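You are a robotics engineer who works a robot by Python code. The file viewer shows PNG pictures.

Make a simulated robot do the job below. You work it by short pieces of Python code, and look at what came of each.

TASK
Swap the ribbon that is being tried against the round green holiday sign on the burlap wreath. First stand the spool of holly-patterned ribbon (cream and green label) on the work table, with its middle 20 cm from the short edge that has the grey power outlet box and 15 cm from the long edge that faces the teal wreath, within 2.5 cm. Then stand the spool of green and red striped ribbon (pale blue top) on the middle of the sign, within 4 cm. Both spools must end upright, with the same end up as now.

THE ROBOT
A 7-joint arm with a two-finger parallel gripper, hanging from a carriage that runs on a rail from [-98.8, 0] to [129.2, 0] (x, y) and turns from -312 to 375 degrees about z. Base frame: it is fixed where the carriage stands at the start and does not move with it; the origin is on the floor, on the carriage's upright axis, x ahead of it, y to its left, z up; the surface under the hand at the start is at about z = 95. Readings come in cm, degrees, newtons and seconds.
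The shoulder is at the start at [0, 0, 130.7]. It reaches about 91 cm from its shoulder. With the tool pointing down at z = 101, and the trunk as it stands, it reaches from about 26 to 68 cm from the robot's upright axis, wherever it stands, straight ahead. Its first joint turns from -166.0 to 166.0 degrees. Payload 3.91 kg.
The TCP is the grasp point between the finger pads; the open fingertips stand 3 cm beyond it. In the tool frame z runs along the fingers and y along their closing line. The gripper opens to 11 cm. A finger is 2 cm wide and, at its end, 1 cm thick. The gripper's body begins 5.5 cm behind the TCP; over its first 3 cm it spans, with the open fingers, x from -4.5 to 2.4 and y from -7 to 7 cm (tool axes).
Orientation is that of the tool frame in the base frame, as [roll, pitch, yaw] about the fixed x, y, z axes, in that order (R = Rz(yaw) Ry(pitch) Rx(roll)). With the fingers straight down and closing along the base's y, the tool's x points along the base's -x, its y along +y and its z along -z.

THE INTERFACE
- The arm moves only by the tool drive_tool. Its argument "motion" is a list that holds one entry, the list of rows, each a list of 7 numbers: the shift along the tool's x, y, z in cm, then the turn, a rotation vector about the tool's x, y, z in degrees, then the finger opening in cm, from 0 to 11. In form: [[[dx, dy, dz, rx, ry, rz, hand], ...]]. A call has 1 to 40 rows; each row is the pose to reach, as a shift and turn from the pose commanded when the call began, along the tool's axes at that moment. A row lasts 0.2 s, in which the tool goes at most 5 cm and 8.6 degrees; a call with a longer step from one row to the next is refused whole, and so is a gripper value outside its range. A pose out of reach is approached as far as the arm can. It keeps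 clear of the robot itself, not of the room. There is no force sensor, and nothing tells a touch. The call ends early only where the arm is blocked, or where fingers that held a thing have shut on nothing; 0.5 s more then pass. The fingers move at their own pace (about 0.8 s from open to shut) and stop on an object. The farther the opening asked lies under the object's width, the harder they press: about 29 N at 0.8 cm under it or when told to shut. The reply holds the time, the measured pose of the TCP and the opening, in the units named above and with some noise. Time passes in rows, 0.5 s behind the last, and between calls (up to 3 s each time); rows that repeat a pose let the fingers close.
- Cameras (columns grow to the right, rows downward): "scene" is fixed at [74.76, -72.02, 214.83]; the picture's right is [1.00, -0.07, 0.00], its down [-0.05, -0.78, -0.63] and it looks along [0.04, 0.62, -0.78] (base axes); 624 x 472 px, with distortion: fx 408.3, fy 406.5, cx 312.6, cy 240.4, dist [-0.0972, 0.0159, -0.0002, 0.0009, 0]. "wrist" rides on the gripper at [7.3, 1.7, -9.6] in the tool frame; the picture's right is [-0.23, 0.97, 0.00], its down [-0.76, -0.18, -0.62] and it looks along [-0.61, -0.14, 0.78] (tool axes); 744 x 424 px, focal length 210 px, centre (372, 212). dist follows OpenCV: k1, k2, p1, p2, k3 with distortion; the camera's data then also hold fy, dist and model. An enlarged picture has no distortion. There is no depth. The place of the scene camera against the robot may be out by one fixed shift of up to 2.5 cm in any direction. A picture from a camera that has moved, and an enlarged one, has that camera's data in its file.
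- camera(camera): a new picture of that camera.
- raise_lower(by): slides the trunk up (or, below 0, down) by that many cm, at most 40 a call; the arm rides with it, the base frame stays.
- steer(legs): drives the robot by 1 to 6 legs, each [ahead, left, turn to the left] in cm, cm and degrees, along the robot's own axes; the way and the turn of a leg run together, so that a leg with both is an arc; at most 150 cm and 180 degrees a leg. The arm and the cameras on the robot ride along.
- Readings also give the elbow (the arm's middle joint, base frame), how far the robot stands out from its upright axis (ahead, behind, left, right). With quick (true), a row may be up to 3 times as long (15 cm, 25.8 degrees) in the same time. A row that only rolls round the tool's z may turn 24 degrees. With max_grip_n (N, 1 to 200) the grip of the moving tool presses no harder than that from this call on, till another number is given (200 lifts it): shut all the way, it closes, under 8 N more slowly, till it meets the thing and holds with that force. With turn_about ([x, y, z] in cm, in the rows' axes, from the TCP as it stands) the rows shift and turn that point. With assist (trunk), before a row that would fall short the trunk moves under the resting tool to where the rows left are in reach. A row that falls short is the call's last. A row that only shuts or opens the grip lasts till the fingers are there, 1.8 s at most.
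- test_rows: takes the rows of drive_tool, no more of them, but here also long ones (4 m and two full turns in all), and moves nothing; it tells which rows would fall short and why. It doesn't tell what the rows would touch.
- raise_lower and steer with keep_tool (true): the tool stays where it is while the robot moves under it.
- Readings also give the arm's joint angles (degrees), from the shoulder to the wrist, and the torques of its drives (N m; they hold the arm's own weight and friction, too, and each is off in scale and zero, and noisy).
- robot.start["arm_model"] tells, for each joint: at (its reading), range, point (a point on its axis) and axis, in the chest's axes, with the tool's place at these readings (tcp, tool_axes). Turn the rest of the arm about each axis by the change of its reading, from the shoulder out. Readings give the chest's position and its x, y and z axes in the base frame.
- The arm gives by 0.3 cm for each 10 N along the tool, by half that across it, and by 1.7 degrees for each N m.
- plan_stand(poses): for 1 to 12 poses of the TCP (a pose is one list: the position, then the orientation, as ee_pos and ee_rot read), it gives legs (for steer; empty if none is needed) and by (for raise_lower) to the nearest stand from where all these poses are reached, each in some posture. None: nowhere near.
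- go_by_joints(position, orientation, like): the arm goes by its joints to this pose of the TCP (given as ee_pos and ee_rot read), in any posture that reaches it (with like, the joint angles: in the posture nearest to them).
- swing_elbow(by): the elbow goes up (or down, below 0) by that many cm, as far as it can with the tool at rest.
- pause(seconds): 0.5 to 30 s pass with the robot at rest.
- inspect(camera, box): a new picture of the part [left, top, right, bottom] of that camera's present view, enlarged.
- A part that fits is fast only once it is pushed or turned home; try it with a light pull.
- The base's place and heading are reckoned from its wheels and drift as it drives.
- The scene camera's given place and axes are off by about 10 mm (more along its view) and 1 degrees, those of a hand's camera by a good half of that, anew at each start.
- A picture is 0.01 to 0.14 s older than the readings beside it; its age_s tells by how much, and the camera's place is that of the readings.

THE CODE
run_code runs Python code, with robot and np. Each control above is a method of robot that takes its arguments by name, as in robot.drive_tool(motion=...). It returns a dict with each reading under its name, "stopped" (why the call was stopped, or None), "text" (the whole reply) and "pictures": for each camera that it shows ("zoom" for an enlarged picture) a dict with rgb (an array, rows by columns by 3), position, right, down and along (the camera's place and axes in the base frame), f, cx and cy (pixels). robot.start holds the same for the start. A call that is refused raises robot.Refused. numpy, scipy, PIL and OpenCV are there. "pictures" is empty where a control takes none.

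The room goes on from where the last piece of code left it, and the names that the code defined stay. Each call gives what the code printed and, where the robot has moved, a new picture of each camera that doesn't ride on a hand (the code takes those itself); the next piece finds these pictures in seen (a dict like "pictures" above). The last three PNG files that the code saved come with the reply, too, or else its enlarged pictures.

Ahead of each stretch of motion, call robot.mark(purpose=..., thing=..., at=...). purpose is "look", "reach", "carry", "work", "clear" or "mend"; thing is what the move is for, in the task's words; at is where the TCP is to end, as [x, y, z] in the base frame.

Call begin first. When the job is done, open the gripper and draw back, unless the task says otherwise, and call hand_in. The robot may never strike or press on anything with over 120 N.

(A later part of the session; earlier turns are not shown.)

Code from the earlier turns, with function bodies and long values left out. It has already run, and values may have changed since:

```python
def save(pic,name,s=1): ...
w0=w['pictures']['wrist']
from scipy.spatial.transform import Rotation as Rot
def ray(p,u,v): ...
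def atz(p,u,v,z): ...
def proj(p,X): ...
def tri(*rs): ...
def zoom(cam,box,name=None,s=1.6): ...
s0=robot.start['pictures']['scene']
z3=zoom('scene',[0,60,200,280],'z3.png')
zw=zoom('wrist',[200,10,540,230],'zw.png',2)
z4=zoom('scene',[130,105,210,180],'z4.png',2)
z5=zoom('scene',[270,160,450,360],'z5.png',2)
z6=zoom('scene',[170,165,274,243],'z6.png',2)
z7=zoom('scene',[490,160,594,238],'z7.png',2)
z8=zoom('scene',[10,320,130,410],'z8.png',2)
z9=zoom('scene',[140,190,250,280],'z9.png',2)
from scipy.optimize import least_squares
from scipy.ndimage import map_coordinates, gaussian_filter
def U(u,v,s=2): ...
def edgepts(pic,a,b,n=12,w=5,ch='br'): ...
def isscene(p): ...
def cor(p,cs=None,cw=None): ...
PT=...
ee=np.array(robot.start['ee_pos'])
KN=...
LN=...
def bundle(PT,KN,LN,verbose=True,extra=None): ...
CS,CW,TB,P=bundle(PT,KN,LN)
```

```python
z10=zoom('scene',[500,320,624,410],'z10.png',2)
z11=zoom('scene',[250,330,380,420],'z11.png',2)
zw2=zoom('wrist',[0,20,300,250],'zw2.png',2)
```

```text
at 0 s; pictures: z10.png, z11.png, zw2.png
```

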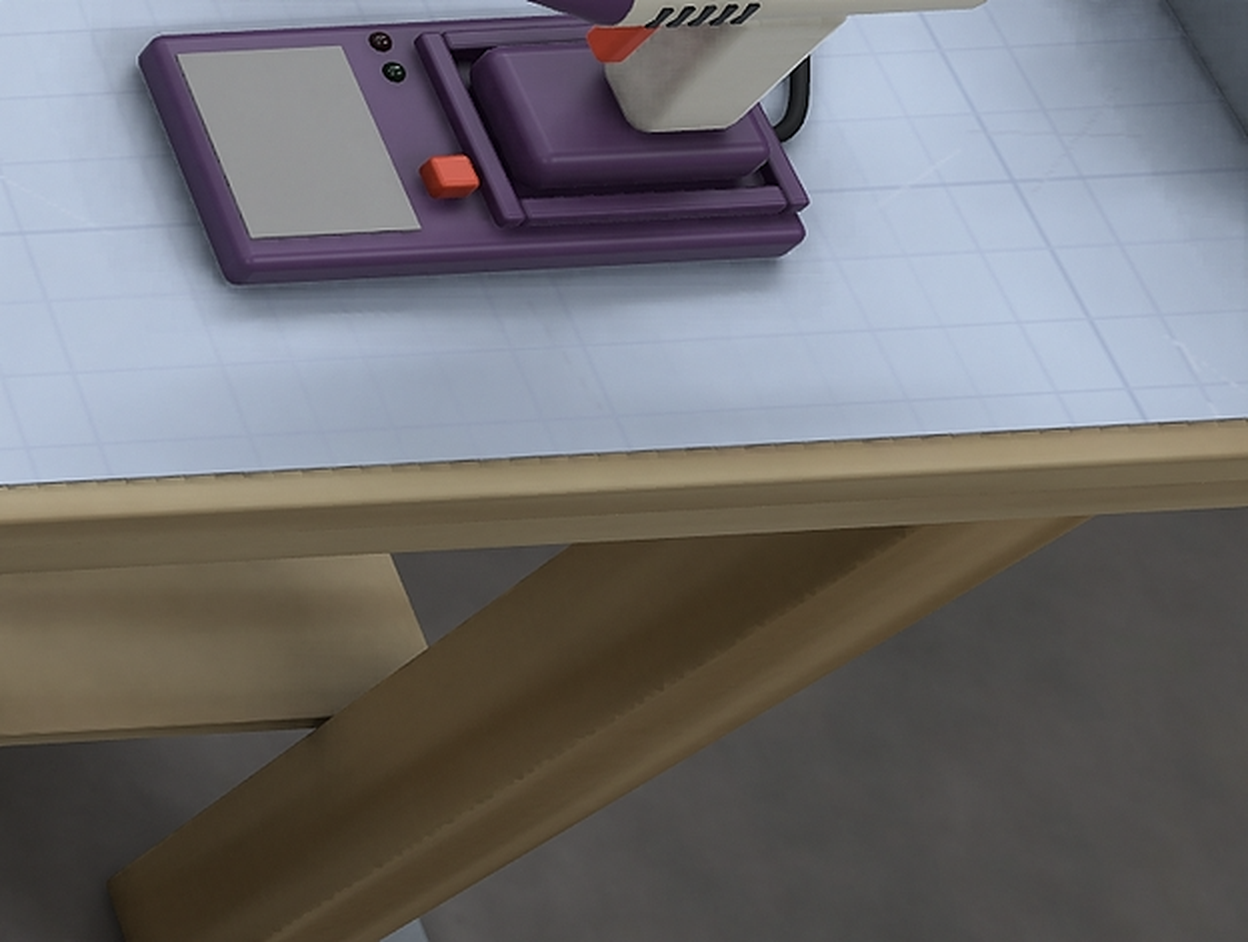

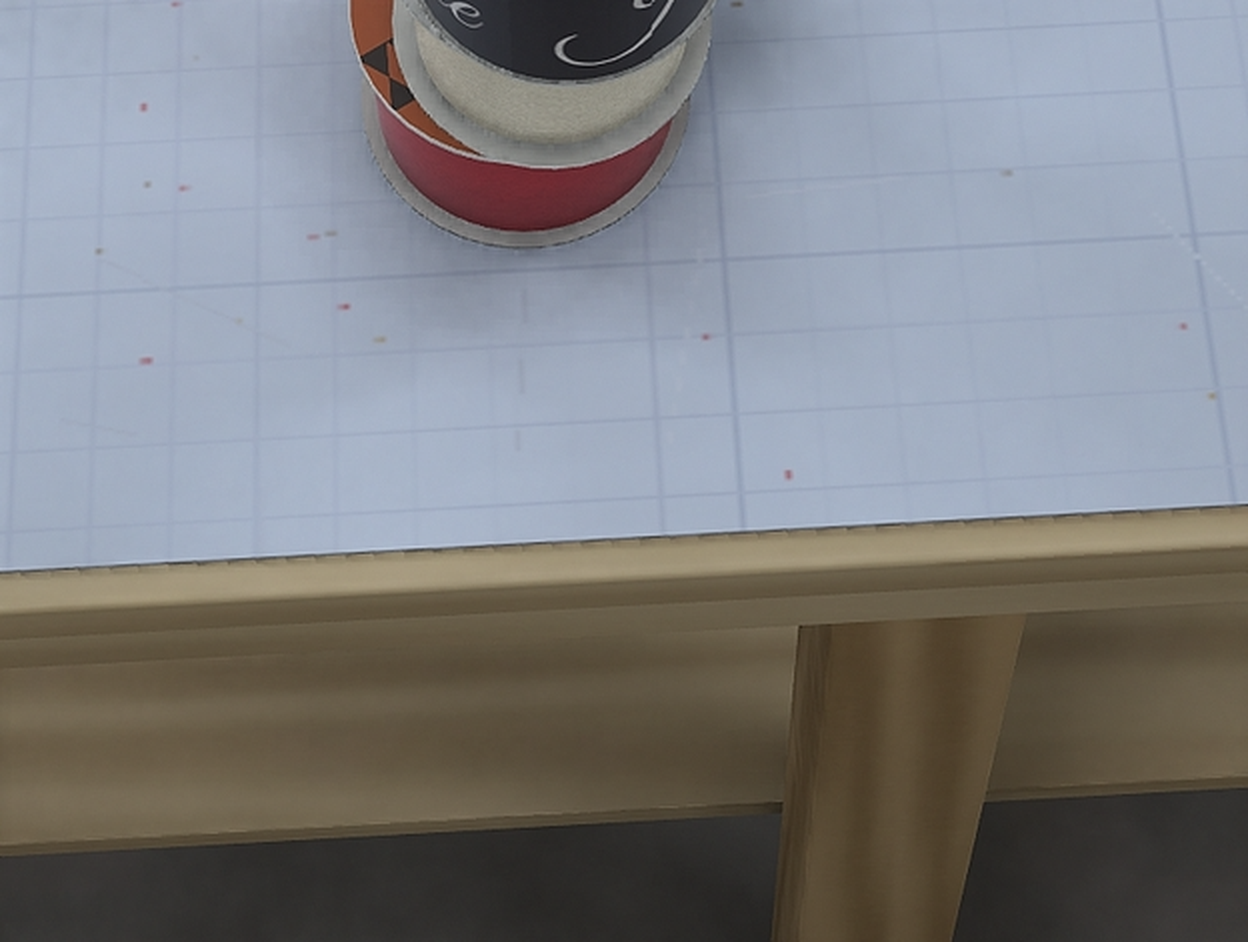

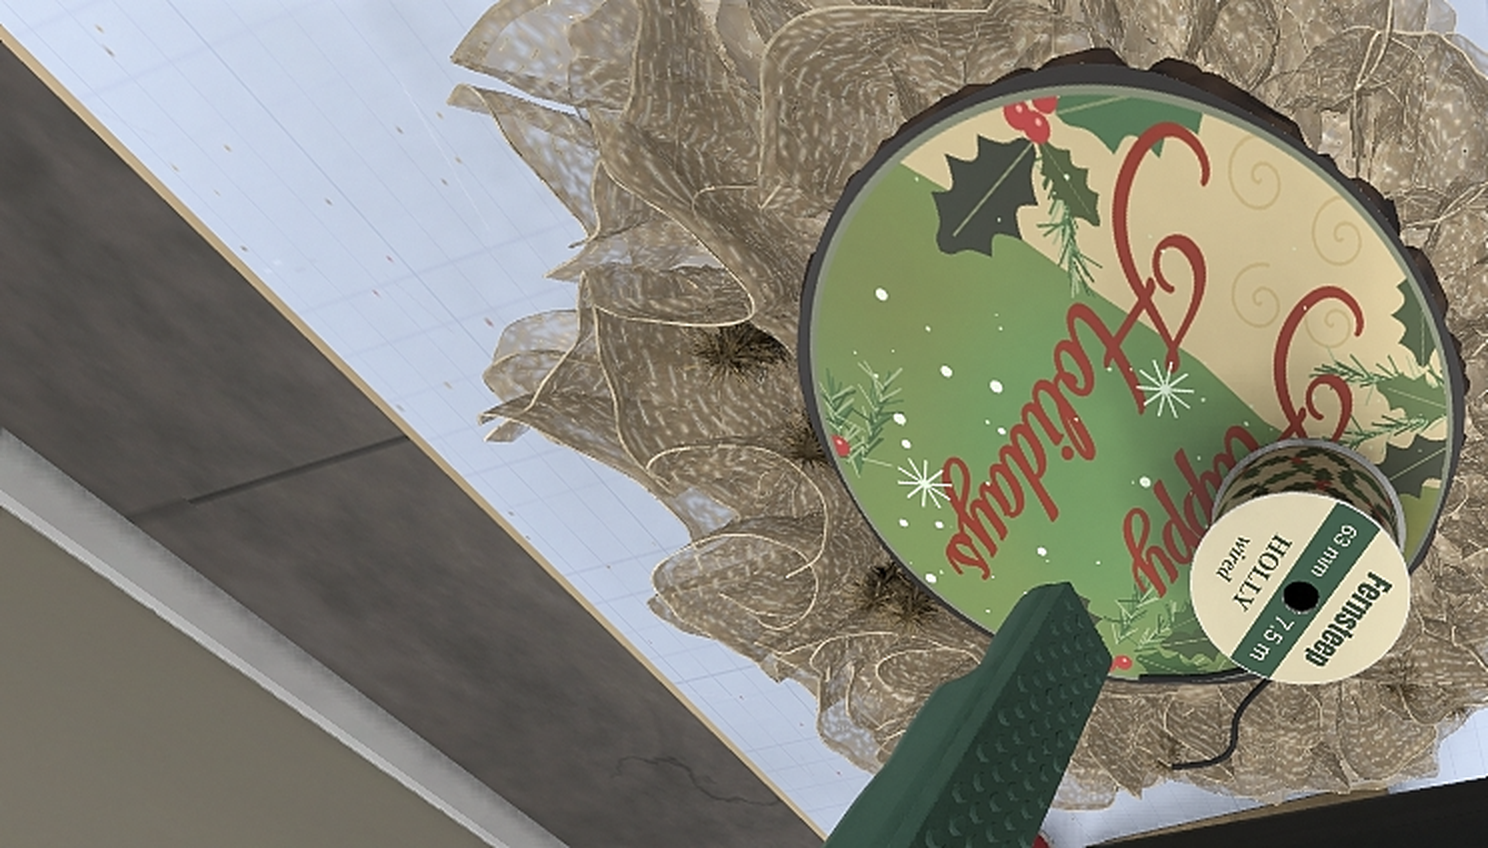

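```python
LN['near']=[(z8,edgepts(z8,U(230,721),U(1237,668),3,3)),(z11,edgepts(z11,U(10,570),U(1237,504),3,3)),(z10,edgepts(z10,U(10,484),U(1237,418),3,3)),(zw2,edgepts(zw2,U(10,35),U(822,830),5,3))]
for p,uv in LN['near']: print([atz(cor(p),*q,TB[0])[:2] for q in uv])
PT.pop('s_b1');PT.pop('s_d7')
CS,CW,TB,P=bundle(PT,KN,LN)
def circ(pic,c,z,r0,w=0.5,ang=(0,360),n=60,draw=None):
    q=cor(pic);im=gaussian_filter(pic['rgb'].astype(float),(0.6,0.6,0))
    pts=[]
    rs=np.arange(r0-w,r0+w,.01)
    for a in np.radians(np.linspace(*ang,n,endpoint=False)):
        X=np.stack([c[0]+rs*np.cos(a),c[1]+rs*np.sin(a),np.full(len(rs),z)],1)
        uv=proj(q,X)
        pr=np.stack([map_coordinates(im[...,k],[uv[:,1],uv[:,0]],order=1,mode='nearest') for k in range(3)],1)
        g=gaussian_filter(np.linalg.norm(np.gradient(pr,axis=0),axis=1),3);pts.append(X[g.argmax(),:2])
    pts=np.array(pts)
    s=least_squares(lambda x:np.linalg.norm(pts-x[:2],axis=1)-x[2],[c[0],c[1],r0],loss='cauchy',f_scale=.04)
    return s.x,np.median(np.abs(s.fun))
for n,r in(('holly',4.5),('striped',4.7),('burg',4.7)):
    for p in(z6,zw): print(n,circ(p,P[n],P[n][2],r))
zs=np.mean([P[k][2] for k in P if k.startswith('s_')])
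for p,pts in((z9,[(181,520),(215,378),(400,196),(600,113),(1030,370),(900,660),(560,815),(300,748)]),(zw,[(165,400),(250,195),(440,128),(700,230),(836,460),(300,660)])):
    X=np.array([atz(cor(p),*U(*q),zs)[:2] for q in pts])
    s=least_squares(lambda x:np.linalg.norm(X-x[:2],axis=1)-x[2],[38,19,14]);print('sign',s.x,s.fun)
print('corner',atz(cor(z7),*U(697,146),TB[0]-.2),atz(cor(z7),*U(0,176),TB[0]-.2),atz(cor(z7),*U(1162,890),TB[0]-.2))
for z in(125,130,135,140): print(z,atz(cor(z5),*U(641,117),z),atz(cor(z5),*U(409,240),z),atz(cor(z5),*U(851,240),z),atz(cor(z5),*U(625,82),z),atz(cor(z5),*U(640,402),z))
print('base',atz(cor(z5),*U(612,674),96),atz(cor(z5),*U(783,545),97))
```

```text
[array([ -9.21, -30.39]), array([  6.8 , -30.32]), array([ 22.92, -30.22])]
[array([ 59.31, -30.01]), array([ 78.48, -29.92]), array([ 97.81, -29.8 ])]
[array([135.31, -29.58]), array([156.63, -29.48]), array([178.15, -29.34])]
[array([ 10.27, -29.45]), array([ 18.79, -29.44]), array([ 30.05, -29.42]), array([ 45.6 , -29.38]), array([ 68.92, -30.1 ])]
cost 8.581212250733318 104 max 1.630954588498408 11
cs [ 1.06 -0.91  2.34 -0.43 -1.02 -0.17] [0.6  0.34 0.95 0.12 0.17 0.2 ]
cw [ 0.06  0.72  0.01 -0.07 -0.03  0.73] [0.08 0.07 0.08 0.24 0.26 0.22]
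table [ 94.97  -0.17  55.35 -29.16  -9.77 185.07] [0.47 0.26 0.42 0.51 0.47 1.25]
holly [ 44.6   26.41 114.3 ] [0.11 0.11 0.2 ]
striped [ 38.28  50.68 101.74] [0.13 0.27 0.36]
burg [ 58.66  46.42 101.74] [0.21 0.25 0.35]
s_f1 [ 36.14  22.11 108.  ] [0.09 0.13 0.25]
s_f2 [ 37.46   8.83 107.91] [0.13 0.2  0.27]
s_d1 [ 29.65  11.94 107.99] [0.12 0.18 0.25]
s_d2 [ 34.18  14.68 108.  ] [0.11 0.16 0.26]
s_d3 [ 33.08  12.84 108.01] [0.11 0.17 0.26]
s_d4 [ 42.24   6.01 107.96] [0.15 0.22 0.28]
s_d5 [ 40.02  19.39 107.96] [0.11 0.14 0.26]
s_d6 [ 28.45  18.18 108.1 ] [0.11 0.14 0.25]
holly (array([44.61, 26.43,  4.97]), np.float64(0.014403415054330626))
holly (array([44.62, 26.41,  4.98]), np.float64(0.013602137795527991))
striped (array([38.29, 50.67,  5.1 ]), np.float64(0.015104840584453605))
striped (array([38.24, 50.65,  5.12]), np.float64(0.020552642763714157))
burg (array([58.68, 46.38,  5.13]), np.float64(0.023101427850862777))
burg (array([58.53, 46.43,  5.07]), np.float64(0.045589330248543725))
sign [38.67 19.9  14.39] [-0.56 -0.34  0.01  0.79 -0.6  -0.15  0.72  0.13]
sign [39.4  19.88 14.68] [ 0.32  0.04 -0.18 -0.15  0.21 -0.23]
corner [186.21  57.69  94.77] [158.39  57.77  94.77] [186.02  19.8   94.77]
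125 [ 95.89  21.46 125.  ] [ 79.7   11.28 125.  ] [107.69   9.49 125.  ] [ 95.25  24.94 125.  ] [ 92.65  -2.57 125.  ]
130 [ 94.76  16.3  130.  ] [ 79.49   6.69 130.  ] [105.89   5.01 130.  ] [ 94.16  19.59 130.  ] [ 91.7   -6.38 130.  ]
135 [ 93.64  11.15 135.  ] [ 79.28   2.11 135.  ] [104.1    0.53 135.  ] [ 93.07  14.23 135.  ] [ 90.76 -10.18 135.  ]
140 [ 92.51   5.99 140.  ] [ 79.06  -2.47 140.  ] [102.31  -3.95 140.  ] [ 91.98   8.88 140.  ] [ 89.82 -13.98 140.  ]
base [92.95 -4.53 96.  ] [106.66   4.87  97.  ]
at 0 s; pictures: none, as the robot has not moved
```

```python
for n,r in(('holly',5.0),('striped',5.1)):
    for p in(z6,zw): print(n,circ(p,P[n],P[n][2],r))
# holly's bottom flange: height at which it is concentric
for z in (107.4,107.8,108.2):
    print(z,[round(float(np.linalg.norm(atz(cor(z6),*U(*q),z)[:2]-P['holly'][:2])),2) for q in[(500,753),(400,731),(620,712),(683,600)]],[round(float(np.linalg.norm(atz(cor(zw),*U(*q),z)[:2]-P['holly'][:2])),2) for q in[(686,496)]])
print('shoulder in z3',(proj(cor(z3),[[0,0,130.7],[0,0,123.7],[7,0,130.7],[0,-5,125.7]])+.5)*1.6)
def Ryaw(yaw): return Rot.from_euler('xyz',[180,0,yaw],degrees=True)
cmd={'p':np.array([34.69,31.87,134.72]),'R':Ryaw(180),'g':11.}
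def path(ctrl,yaw0,yaw1,g0,g1,v=4.0,nmin=3,yr=(0,1)):
    # Bezier through control points, eased in time
    from math import comb
    C=np.array(ctrl,float);m=len(C)-1;t=np.linspace(0,1,400)
    B=sum(comb(m,i)*((1-t)**(m-i)*t**i)[:,None]*C[i] for i in range(m+1))
    L=np.r_[0,np.cumsum(np.linalg.norm(np.diff(B,axis=0),axis=1))]
    n=nmin
    while True:
        k=np.arange(n)+.5;ra=min(3,n/2)
        sp=np.sin(np.pi/2*np.minimum(1,np.minimum(k,n-k)/ra));s=np.cumsum(sp)/sp.sum()
        f=np.clip((s-yr[0])/(yr[1]-yr[0]),0,1)
        if np.diff(np.r_[0,s]).max()*L[-1]<=v and np.diff(np.r_[0,f]).max()*abs(yaw1-yaw0)<=8.0: break
        n+=1
    return [(np.array([np.interp(si*L[-1],L,B[:,j]) for j in range(3)]),Ryaw(yaw0+(yaw1-yaw0)*fi),g0+(g1-g0)*si) for si,fi in zip(s,f)]
def rows(W):
    Ri=cmd['R'].inv()
    return [[float(x) for x in np.r_[Ri.apply(p-cmd['p']),(Ri*R).as_rotvec(degrees=True),np.clip(g,0,11)]] for p,R,g in W]
def go(W,**kw):
    global last
    last=robot.drive_tool(motion=[rows(W)],**kw)
    cmd.update(p=W[-1][0].copy(),R=W[-1][1],g=W[-1][2])
    print(last['text'],'\nstopped:',last['stopped']);return last
H=np.array([44.61,26.42])
W=path([cmd['p'],[*H,129],[*H,119.8]],180,180,11,11)
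print(len(W));print(robot.test_rows(motion=[rows(W+[(np.r_[H,112.2],Ryaw(180),11)])])['text'])
```

```text
holly (array([44.63, 26.43,  4.99]), np.float64(0.025238582161228873))
holly (array([44.63, 26.4 ,  4.97]), np.float64(0.011996577629978855))
striped (array([38.3 , 50.65,  5.11]), np.float64(0.0247796765229209))
striped (array([38.24, 50.65,  5.11]), np.float64(0.012952692108842534))
107.4 [4.48, 4.65, 4.51, 4.9] [4.75]
107.8 [4.83, 4.83, 4.83, 4.93] [4.89]
108.2 [5.17, 5.04, 5.16, 4.98] [5.03]
shoulder in z3 [[162.51 625.35]
 [210.   675.09]
 [248.39 621.23]
 [173.64 709.54]]
8
every row is in reach
at 0 s; pictures: scene
```

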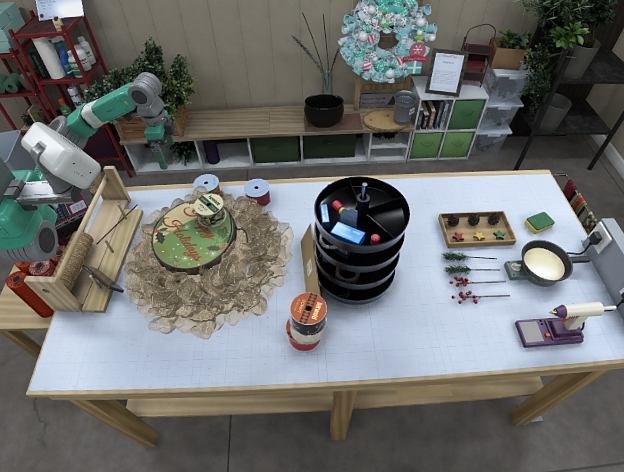

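```python
robot.mark(purpose='reach',thing='spool of holly-patterned ribbon',at=[44.6,26.4,112.2])
r1=go(W)
wa=zoom('wrist',[220,40,560,240],'wa.png',2)
sa=zoom('scene',[160,150,264,228],'sa.png',2)
print(circ(wa,H,114.3,5.0,ang=(110,250)), (proj(cor(wa),P['holly'])+.5)*2-.5)
```

```text
time_s: 2.0
ee_pos: [44.68, 26.39, 119.82]
ee_rot: [179.9, -0.1, -180.0]
gripper_width: 10.99
joint angles: [-77.9, 97.9, 83.0, 95.3, -98.6, -96.2, -18.4]
joint torques: [-0.59, 18.08, -8.9, -1.2, 0.02, 0.07, 0.03]
elbow: [11.21, 33.55, 136.11]
joints allow a turn about the tool's z of: [190.0, -150.0]
trunk travel left (down, up): [-23.0, 35.0]
robot x, y, heading: [0.07, 0.06, 0.1]
stands out: [49.5, 9.4, 40.4, 9.4]
chest position: [0.01, 0.03, 130.73]
chest axes: [[1.0, 0.0, 0.0], [0.0, 1.0, 0.0], [0.0, 0.0, 1.0]] 
stopped: None
(array([44.68, 26.19,  4.92]), np.float64(0.007220068015381553)) [[668.29 498.4 ]]
at 2 s; pictures: scene, wa.png, sa.png
```

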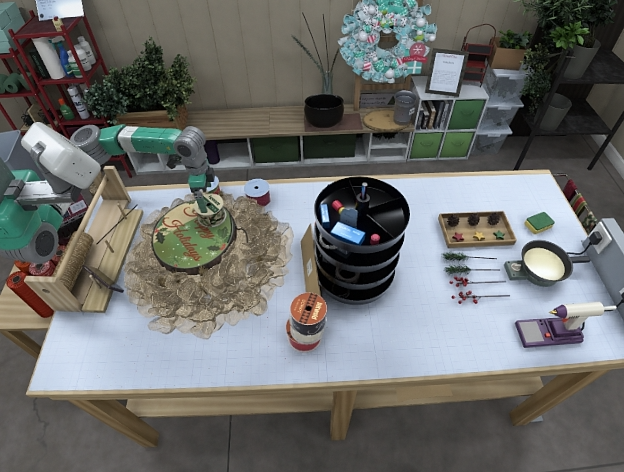

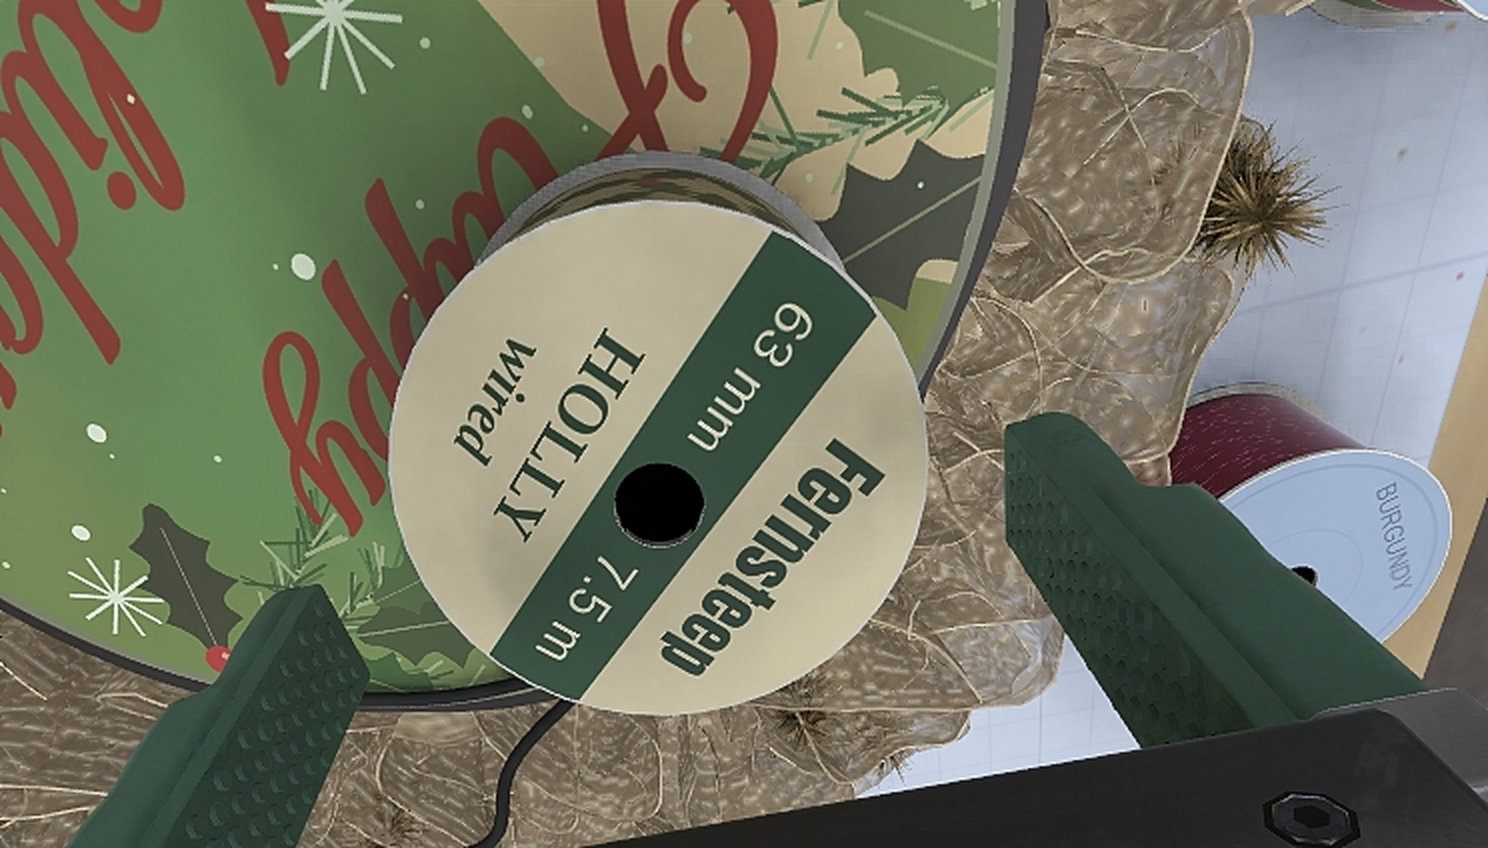

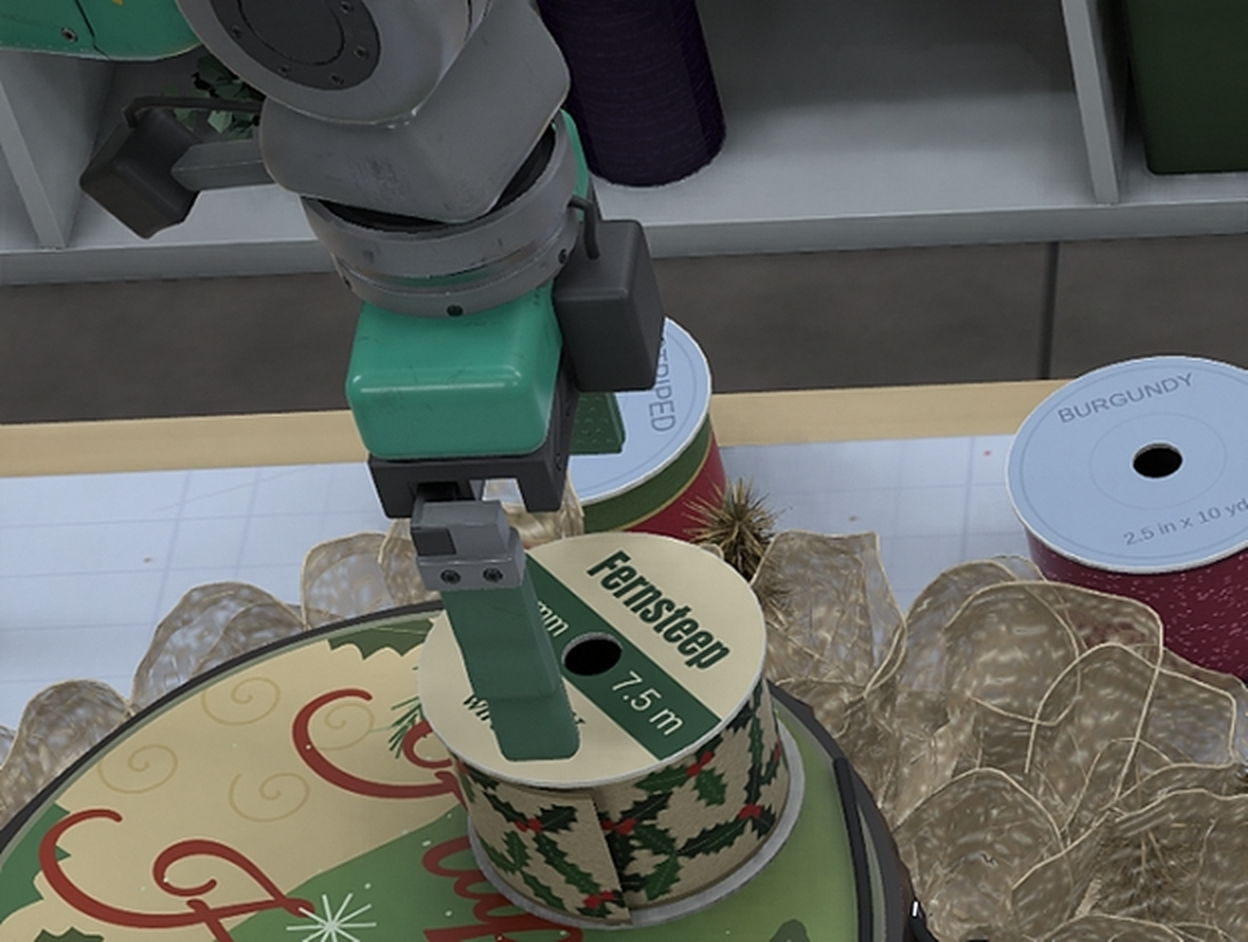

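```python
PT['holly'].append((wa,U(659,504)))
PT['s_f1'].append((wa,U(335,13)))
PT['s_d5'].append((wa,U(303,266)))
PT['s_f3']=[(z9,U(820,664)),(wa,U(116,598))]
PT['s_d8']=[(z9,U(693,609)),(wa,U(97,433)),(zw,U(407,615))]
PT['t_r1']=[(z6,U(869,273)),(wa,U(1461,275))]
e1=np.array([44.63,26.41,119.8])
KN+=[(sa,U(538,759),e1+[0,-6.5,-3]),(wa,U(1005,424),e1+[-1,5.5,-3]),(wa,U(1006,540),e1+[1,5.5,-3]),(wa,U(322,585),e1+[-1,-5.5,-3]),(wa,U(372,674),e1+[1,-5.5,-3])]
CS,CW,TB,P=bundle(PT,KN,LN)
for p in(z6,zw,wa): print(circ(p,P['holly'],P['holly'][2],5.0))
for p,uv,X in KN: print(proj(cor(p),X)[0]-uv)
print(wa['position'],zw['position'],zw2['position'],w0['position'])
```

```text
cost 21.22214813917506 135 max 2.168044019522654 81
cs [ 1.43 -0.71  1.13 -0.48 -0.96 -0.11] [0.34 0.28 0.46 0.1  0.11 0.14]
cw [ 0.23  0.7  -0.03 -0.22 -0.33  0.8 ] [0.04 0.04 0.05 0.11 0.1  0.14]
table [ 94.73  -0.25  55.42 -29.74 -10.09 186.37] [0.2  0.17 0.23 0.25 0.25 0.55]
holly [ 44.77  26.3  114.14] [0.05 0.04 0.09]
striped [ 38.46  50.7  101.53] [0.09 0.13 0.18]
burg [ 58.99  46.38 101.51] [0.11 0.13 0.18]
s_f1 [ 36.26  21.98 107.77] [0.04 0.05 0.12]
s_f2 [ 37.53   8.58 107.68] [0.08 0.1  0.13]
s_d1 [ 29.65  11.76 107.74] [0.07 0.09 0.12]
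s_d2 [ 34.23  14.51 107.75] [0.07 0.09 0.13]
s_d3 [ 33.11  12.66 107.76] [0.07 0.09 0.13]
s_d4 [ 42.35   5.72 107.75] [0.08 0.1  0.14]
s_d5 [ 40.14  19.21 107.76] [0.04 0.06 0.12]
s_d6 [ 28.45  18.07 107.84] [0.07 0.08 0.12]
s_f3 [ 46.62   9.88 107.74] [0.07 0.09 0.11]
s_d8 [ 42.33  12.35 107.76] [0.06 0.08 0.11]
t_r1 [51.85 54.25 94.72] [0.11 0.17 0.2 ]
(array([44.81, 26.29,  5.04]), np.float64(0.02970455036700148))
(array([44.79, 26.34,  5.01]), np.float64(0.013736465844045309))
(array([44.8 , 26.27,  4.99]), np.float64(0.005737129583547773))
[-1.11 -1.81]
[-2.   -0.59]
[-4.34 -2.15]
[-3.42  1.07]
[-2.4  -1.62]
[-0.44  0.96]
[ 1.94 -0.29]
[ 1.64 -0.53]
[1.69 1.46]
[ 2.49 -0.94]
[3.9  2.32]
[ 37.32  28.01 129.39] [ 27.44  33.61 144.38] [ 27.44  33.61 144.38] [ 27.44  33.61 144.38]
at 2 s; pictures: none, as the robot has not moved
```

```python
H=np.array([44.77,26.29])
robot.mark(purpose='reach',thing='spool of holly-patterned ribbon',at=[44.8,26.3,112.0])
W=path([cmd['p'],[*H,119.0],[*H,118.0],[*H,112.0]],180,180,11,11,v=2.2)
W+=[W[-1],(W[-1][0],W[-1][1],8.6)]
r2=go(W,max_grip_n=20)
wb=robot.camera(camera='wrist')['pictures']['wrist'];save(wb,'wb.png',2)
sb=zoom('scene',[160,160,264,238],'sb.png',2)
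```

```text
time_s: 4.7
ee_pos: [44.69, 26.23, 112.09]
ee_rot: [179.9, -0.1, -180.0]
gripper_width: 9.9
joint angles: [-78.1, 92.0, 89.1, 97.2, -92.1, -90.7, -19.1]
joint torques: [-0.18, 17.53, -9.28, -0.34, -0.1, 0.15, -0.07]
elbow: [11.14, 33.95, 132.09]
joints allow a turn about the tool's z of: [190.0, -150.0]
trunk travel left (down, up): [-23.0, 35.0]
robot x, y, heading: [0.07, 0.06, 0.1]
stands out: [49.7, 9.4, 40.5, 9.4]
chest position: [0.01, 0.03, 130.73]
chest axes: [[1.0, 0.0, 0.0], [0.0, 1.0, 0.0], [0.0, 0.0, 1.0]] 
stopped: None
at 5 s; pictures: scene, wb.png, sb.png
```

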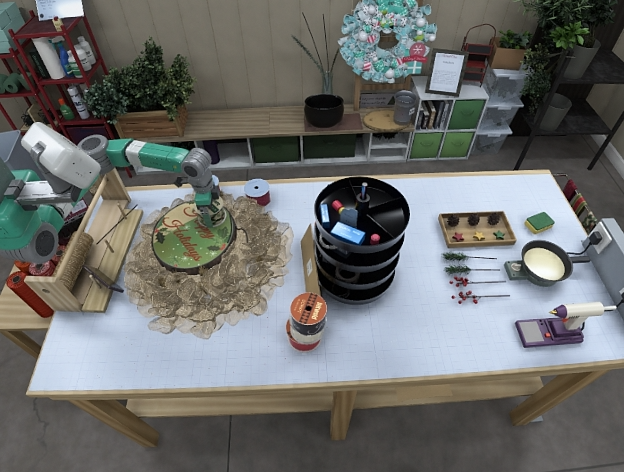

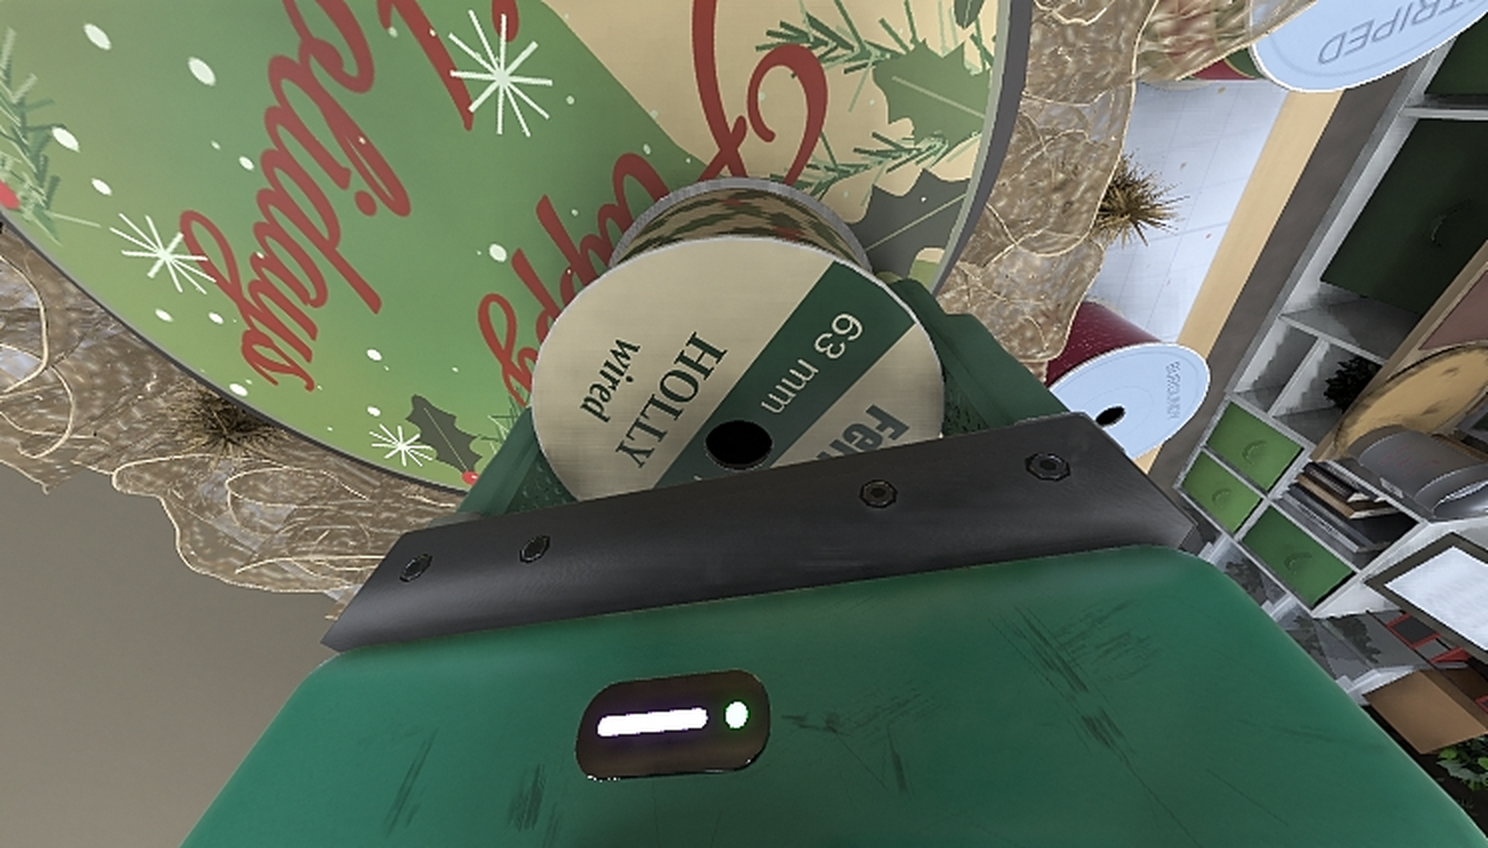

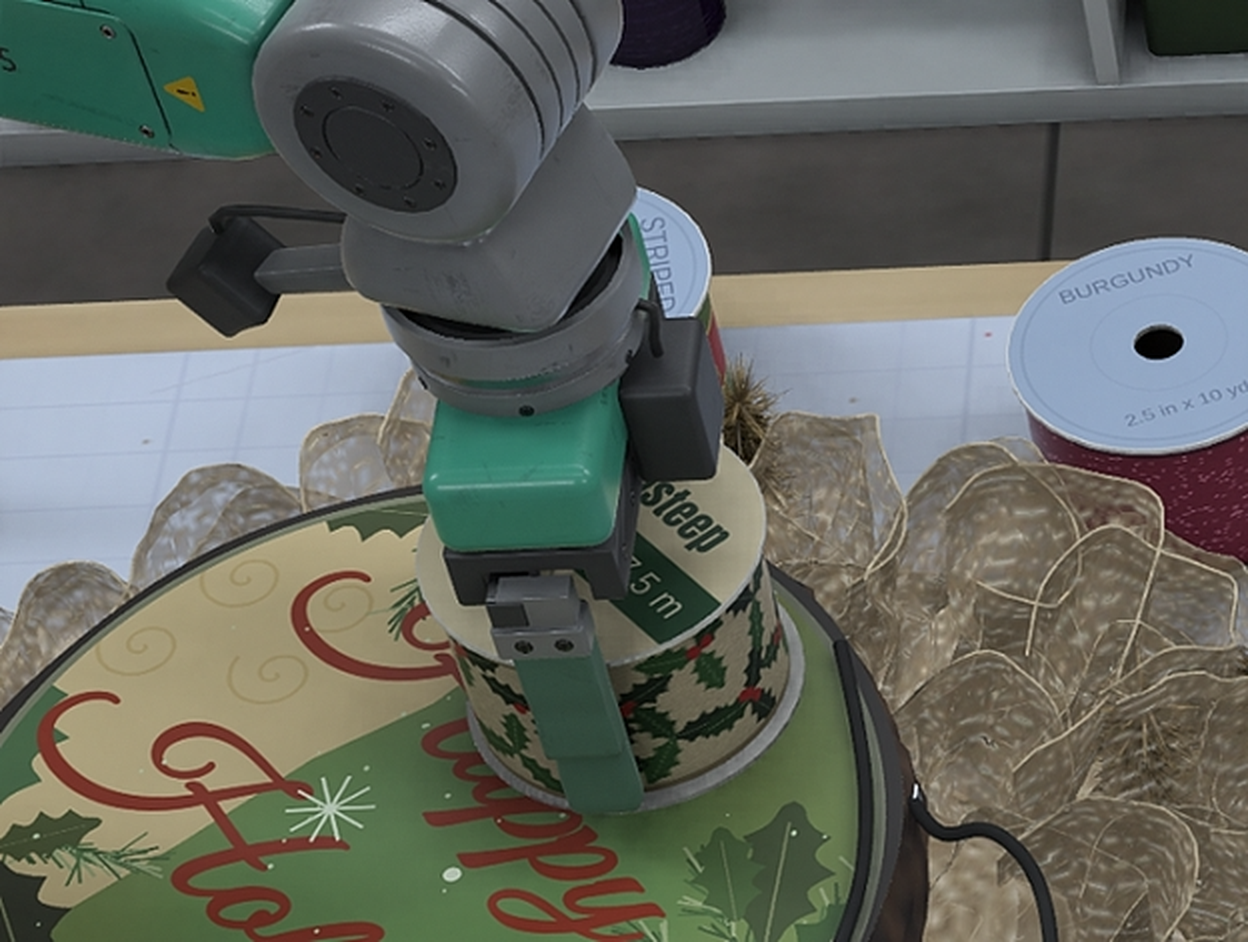

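```python
def target():
    c=atz(cor(z7),*U(697,146),TB[0]-.3);a=atz(cor(z7),*U(0,176),TB[0]-.3);b=atz(cor(z7),*U(1162,890),TB[0]-.3)
    return c,c+20*(a-c)/np.linalg.norm(a-c)+15*(b-c)/np.linalg.norm(b-c)
c,T=target();print(c,T)
robot.mark(purpose='carry',thing='spool of holly-patterned ribbon',at=[float(T[0]),float(T[1]),99.0])
r3=robot.raise_lower(by=22);print(r3['text'],r3['stopped'])
cmd['p']=cmd['p']+[0,0,r3['chest position'][2]-r2['chest position'][2]];print(cmd['p'])
if r3['stopped'] is None and r3['gripper_width']>9.5:
    Q=np.array([T[0]-128.3,T[1],cmd['p'][2]])
    W=path([cmd['p'],Q],180,180,8.6,8.6)
    t=robot.test_rows(motion=[rows(W+[(np.r_[Q[:2],98.5],Ryaw(180),8.6)])])['text'];print(t)
    if 'every row' in t: r4=go(W)
wc=robot.camera(camera='wrist')['pictures']['wrist'];save(wc,'wc.png',2)
sc=zoom('scene',[140,190,250,280],'sc.png',2)
```

```text
[187.67  57.62  94.43] [167.59  42.71  94.43]
time_s: 7.8
ee_pos: [44.81, 26.32, 134.01]
ee_rot: [179.9, -0.1, -180.0]
gripper_width: 9.9
joint angles: [-78.1, 92.7, 89.3, 97.2, -92.8, -90.4, -19.1]
joint torques: [0.07, 18.13, -9.41, -0.91, -0.18, -0.05, 0.06]
elbow: [10.84, 33.88, 154.09]
trunk travel left (down, up): [-45.0, 13.0]
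robot x, y, heading: [0.07, 0.06, 0.1]
stands out: [49.7, 9.4, 40.6, 9.4]
chest position: [-0.05, 0.04, 152.5]
chest axes: [[1.0, 0.0, 0.0], [0.0, 1.0, 0.0], [0.0, 0.0, 1.0]] None
[ 44.77  26.29 133.77]
every row is in reach
time_s: 9.6
ee_pos: [39.18, 42.53, 134.03]
ee_rot: [-180.0, 0.0, -180.0]
gripper_width: 9.9
joint angles: [-87.5, 91.9, 89.4, 81.4, -91.9, -90.9, 6.1]
joint torques: [-0.16, 20.0, -9.02, -0.33, -0.05, 0.01, -0.04]
elbow: [5.13, 35.26, 154.09]
joints allow a turn about the tool's z of: [160.0, -180.0]
trunk travel left (down, up): [-45.0, 13.0]
robot x, y, heading: [0.07, 0.06, 0.1]
stands out: [43.7, 9.4, 49.1, 9.4]
chest position: [0.04, 0.01, 152.69]
chest axes: [[1.0, 0.0, 0.0], [0.0, 1.0, 0.0], [0.0, 0.0, 1.0]] 
stopped: None
at 10 s; pictures: scene, wc.png, sc.png
```

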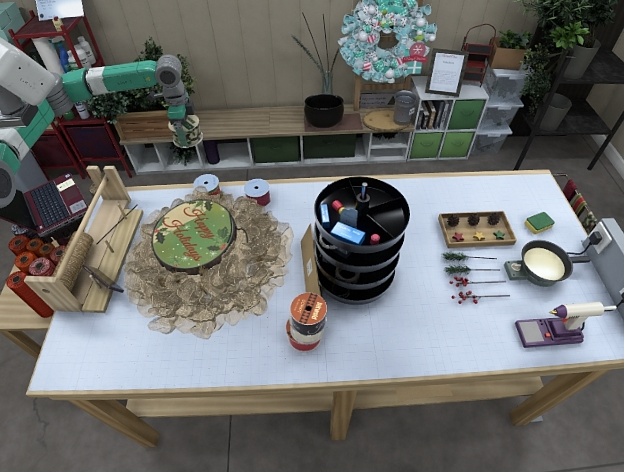

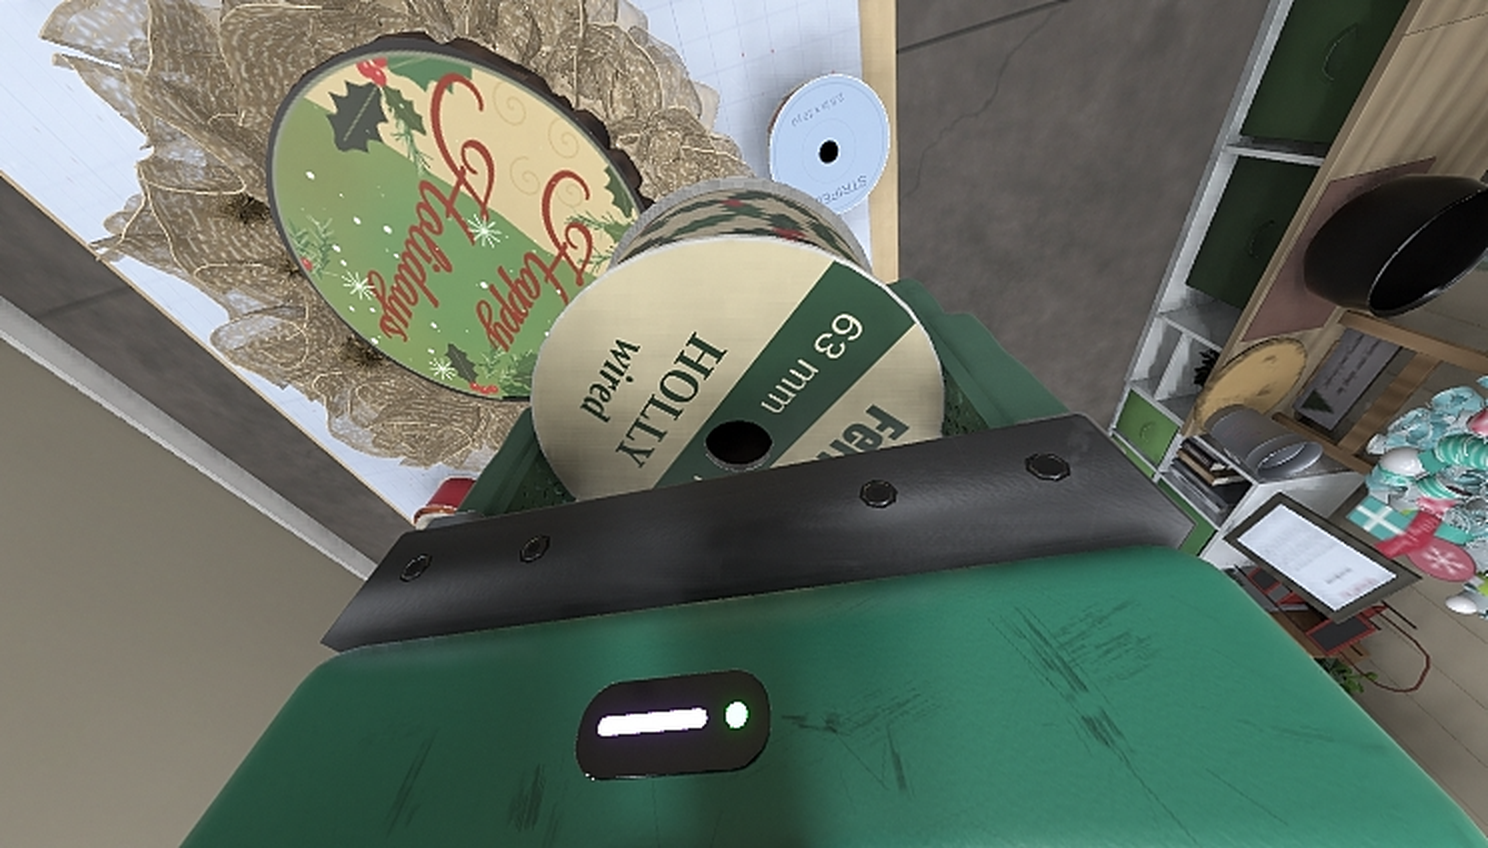

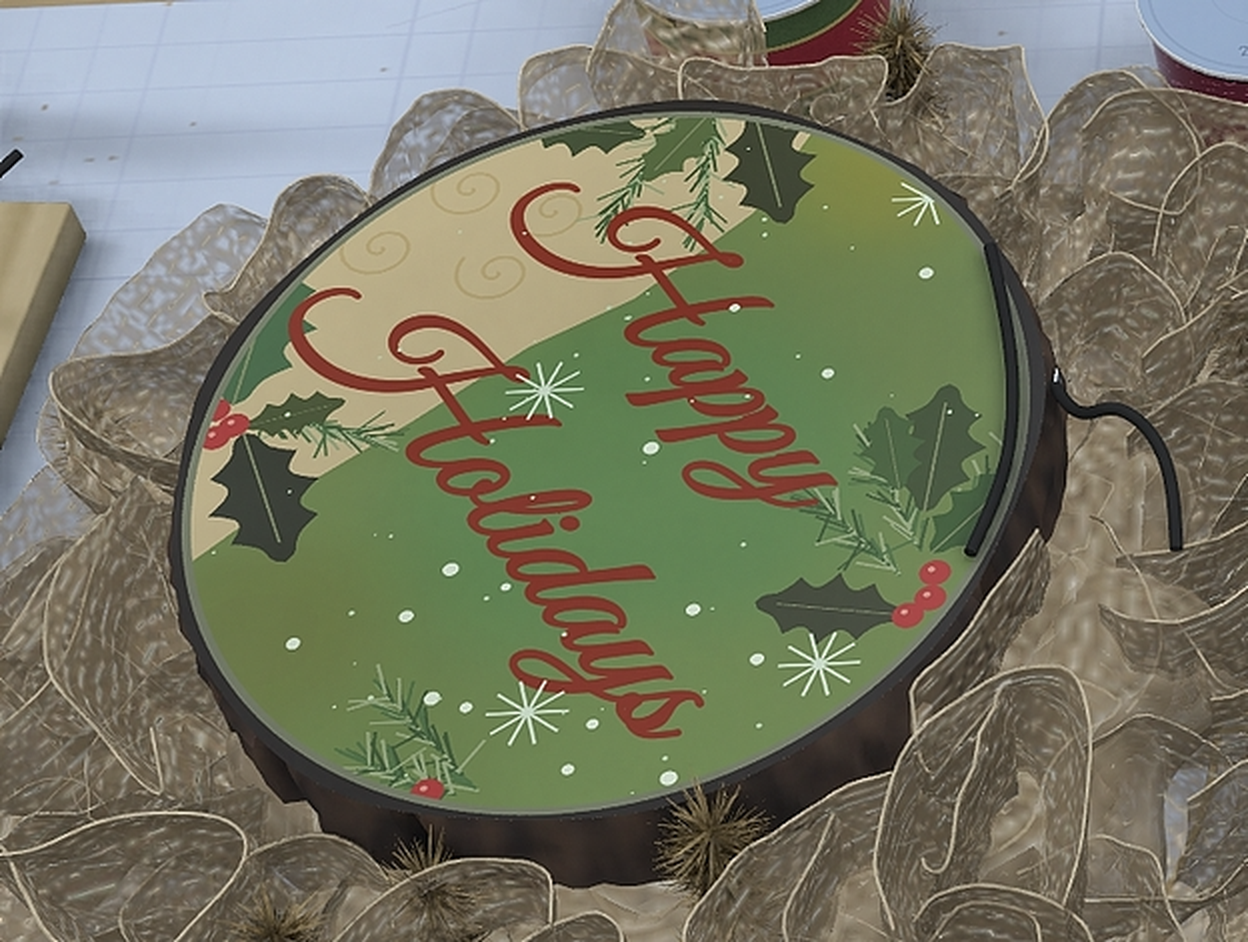

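```python
wc2=zoom('wrist',[300,0,500,115],'wc2.png',2)
robot.mark(purpose='carry',thing='spool of holly-patterned ribbon',at=[float(T[0]),float(T[1]),99.0])
r5=robot.steer(legs=[[128.3,0,0]]);print(r5['text'],r5['stopped'])
wd=robot.camera(camera='wrist')['pictures']['wrist'];save(wd,'wd.png',2)
print(proj(cor(s0),r5['ee_pos']))
u,v=proj(cor(s0),r5['ee_pos'])[0]
sd=zoom('scene',[int(u-52),int(v-45),int(u+52),int(v+33)],'sd.png',2)
```

```text
time_s: 42.5
ee_pos: [167.01, 42.29, 134.09]
ee_rot: [180.0, 0.0, 179.6]
gripper_width: 9.9
joint angles: [-87.4, 92.0, 89.4, 81.4, -91.9, -90.9, 6.0]
joint torques: [-0.35, 20.51, -8.61, -1.07, -0.12, 0.02, 0.04]
elbow: [132.98, 35.17, 154.03]
trunk travel left (down, up): [-44.9, 13.1]
robot x, y, heading: [127.26, -0.16, -0.6]
stands out: [43.7, 9.4, 49.1, 9.4]
chest position: [127.56, -0.09, 152.66]
chest axes: [[1.0, -0.0068, 0.0002], [0.0068, 1.0, 0.0], [-0.0002, 0.0, 1.0]] None
[[559.48 115.73]]
at 43 s; pictures: scene, wc2.png, wd.png, sd.png
```

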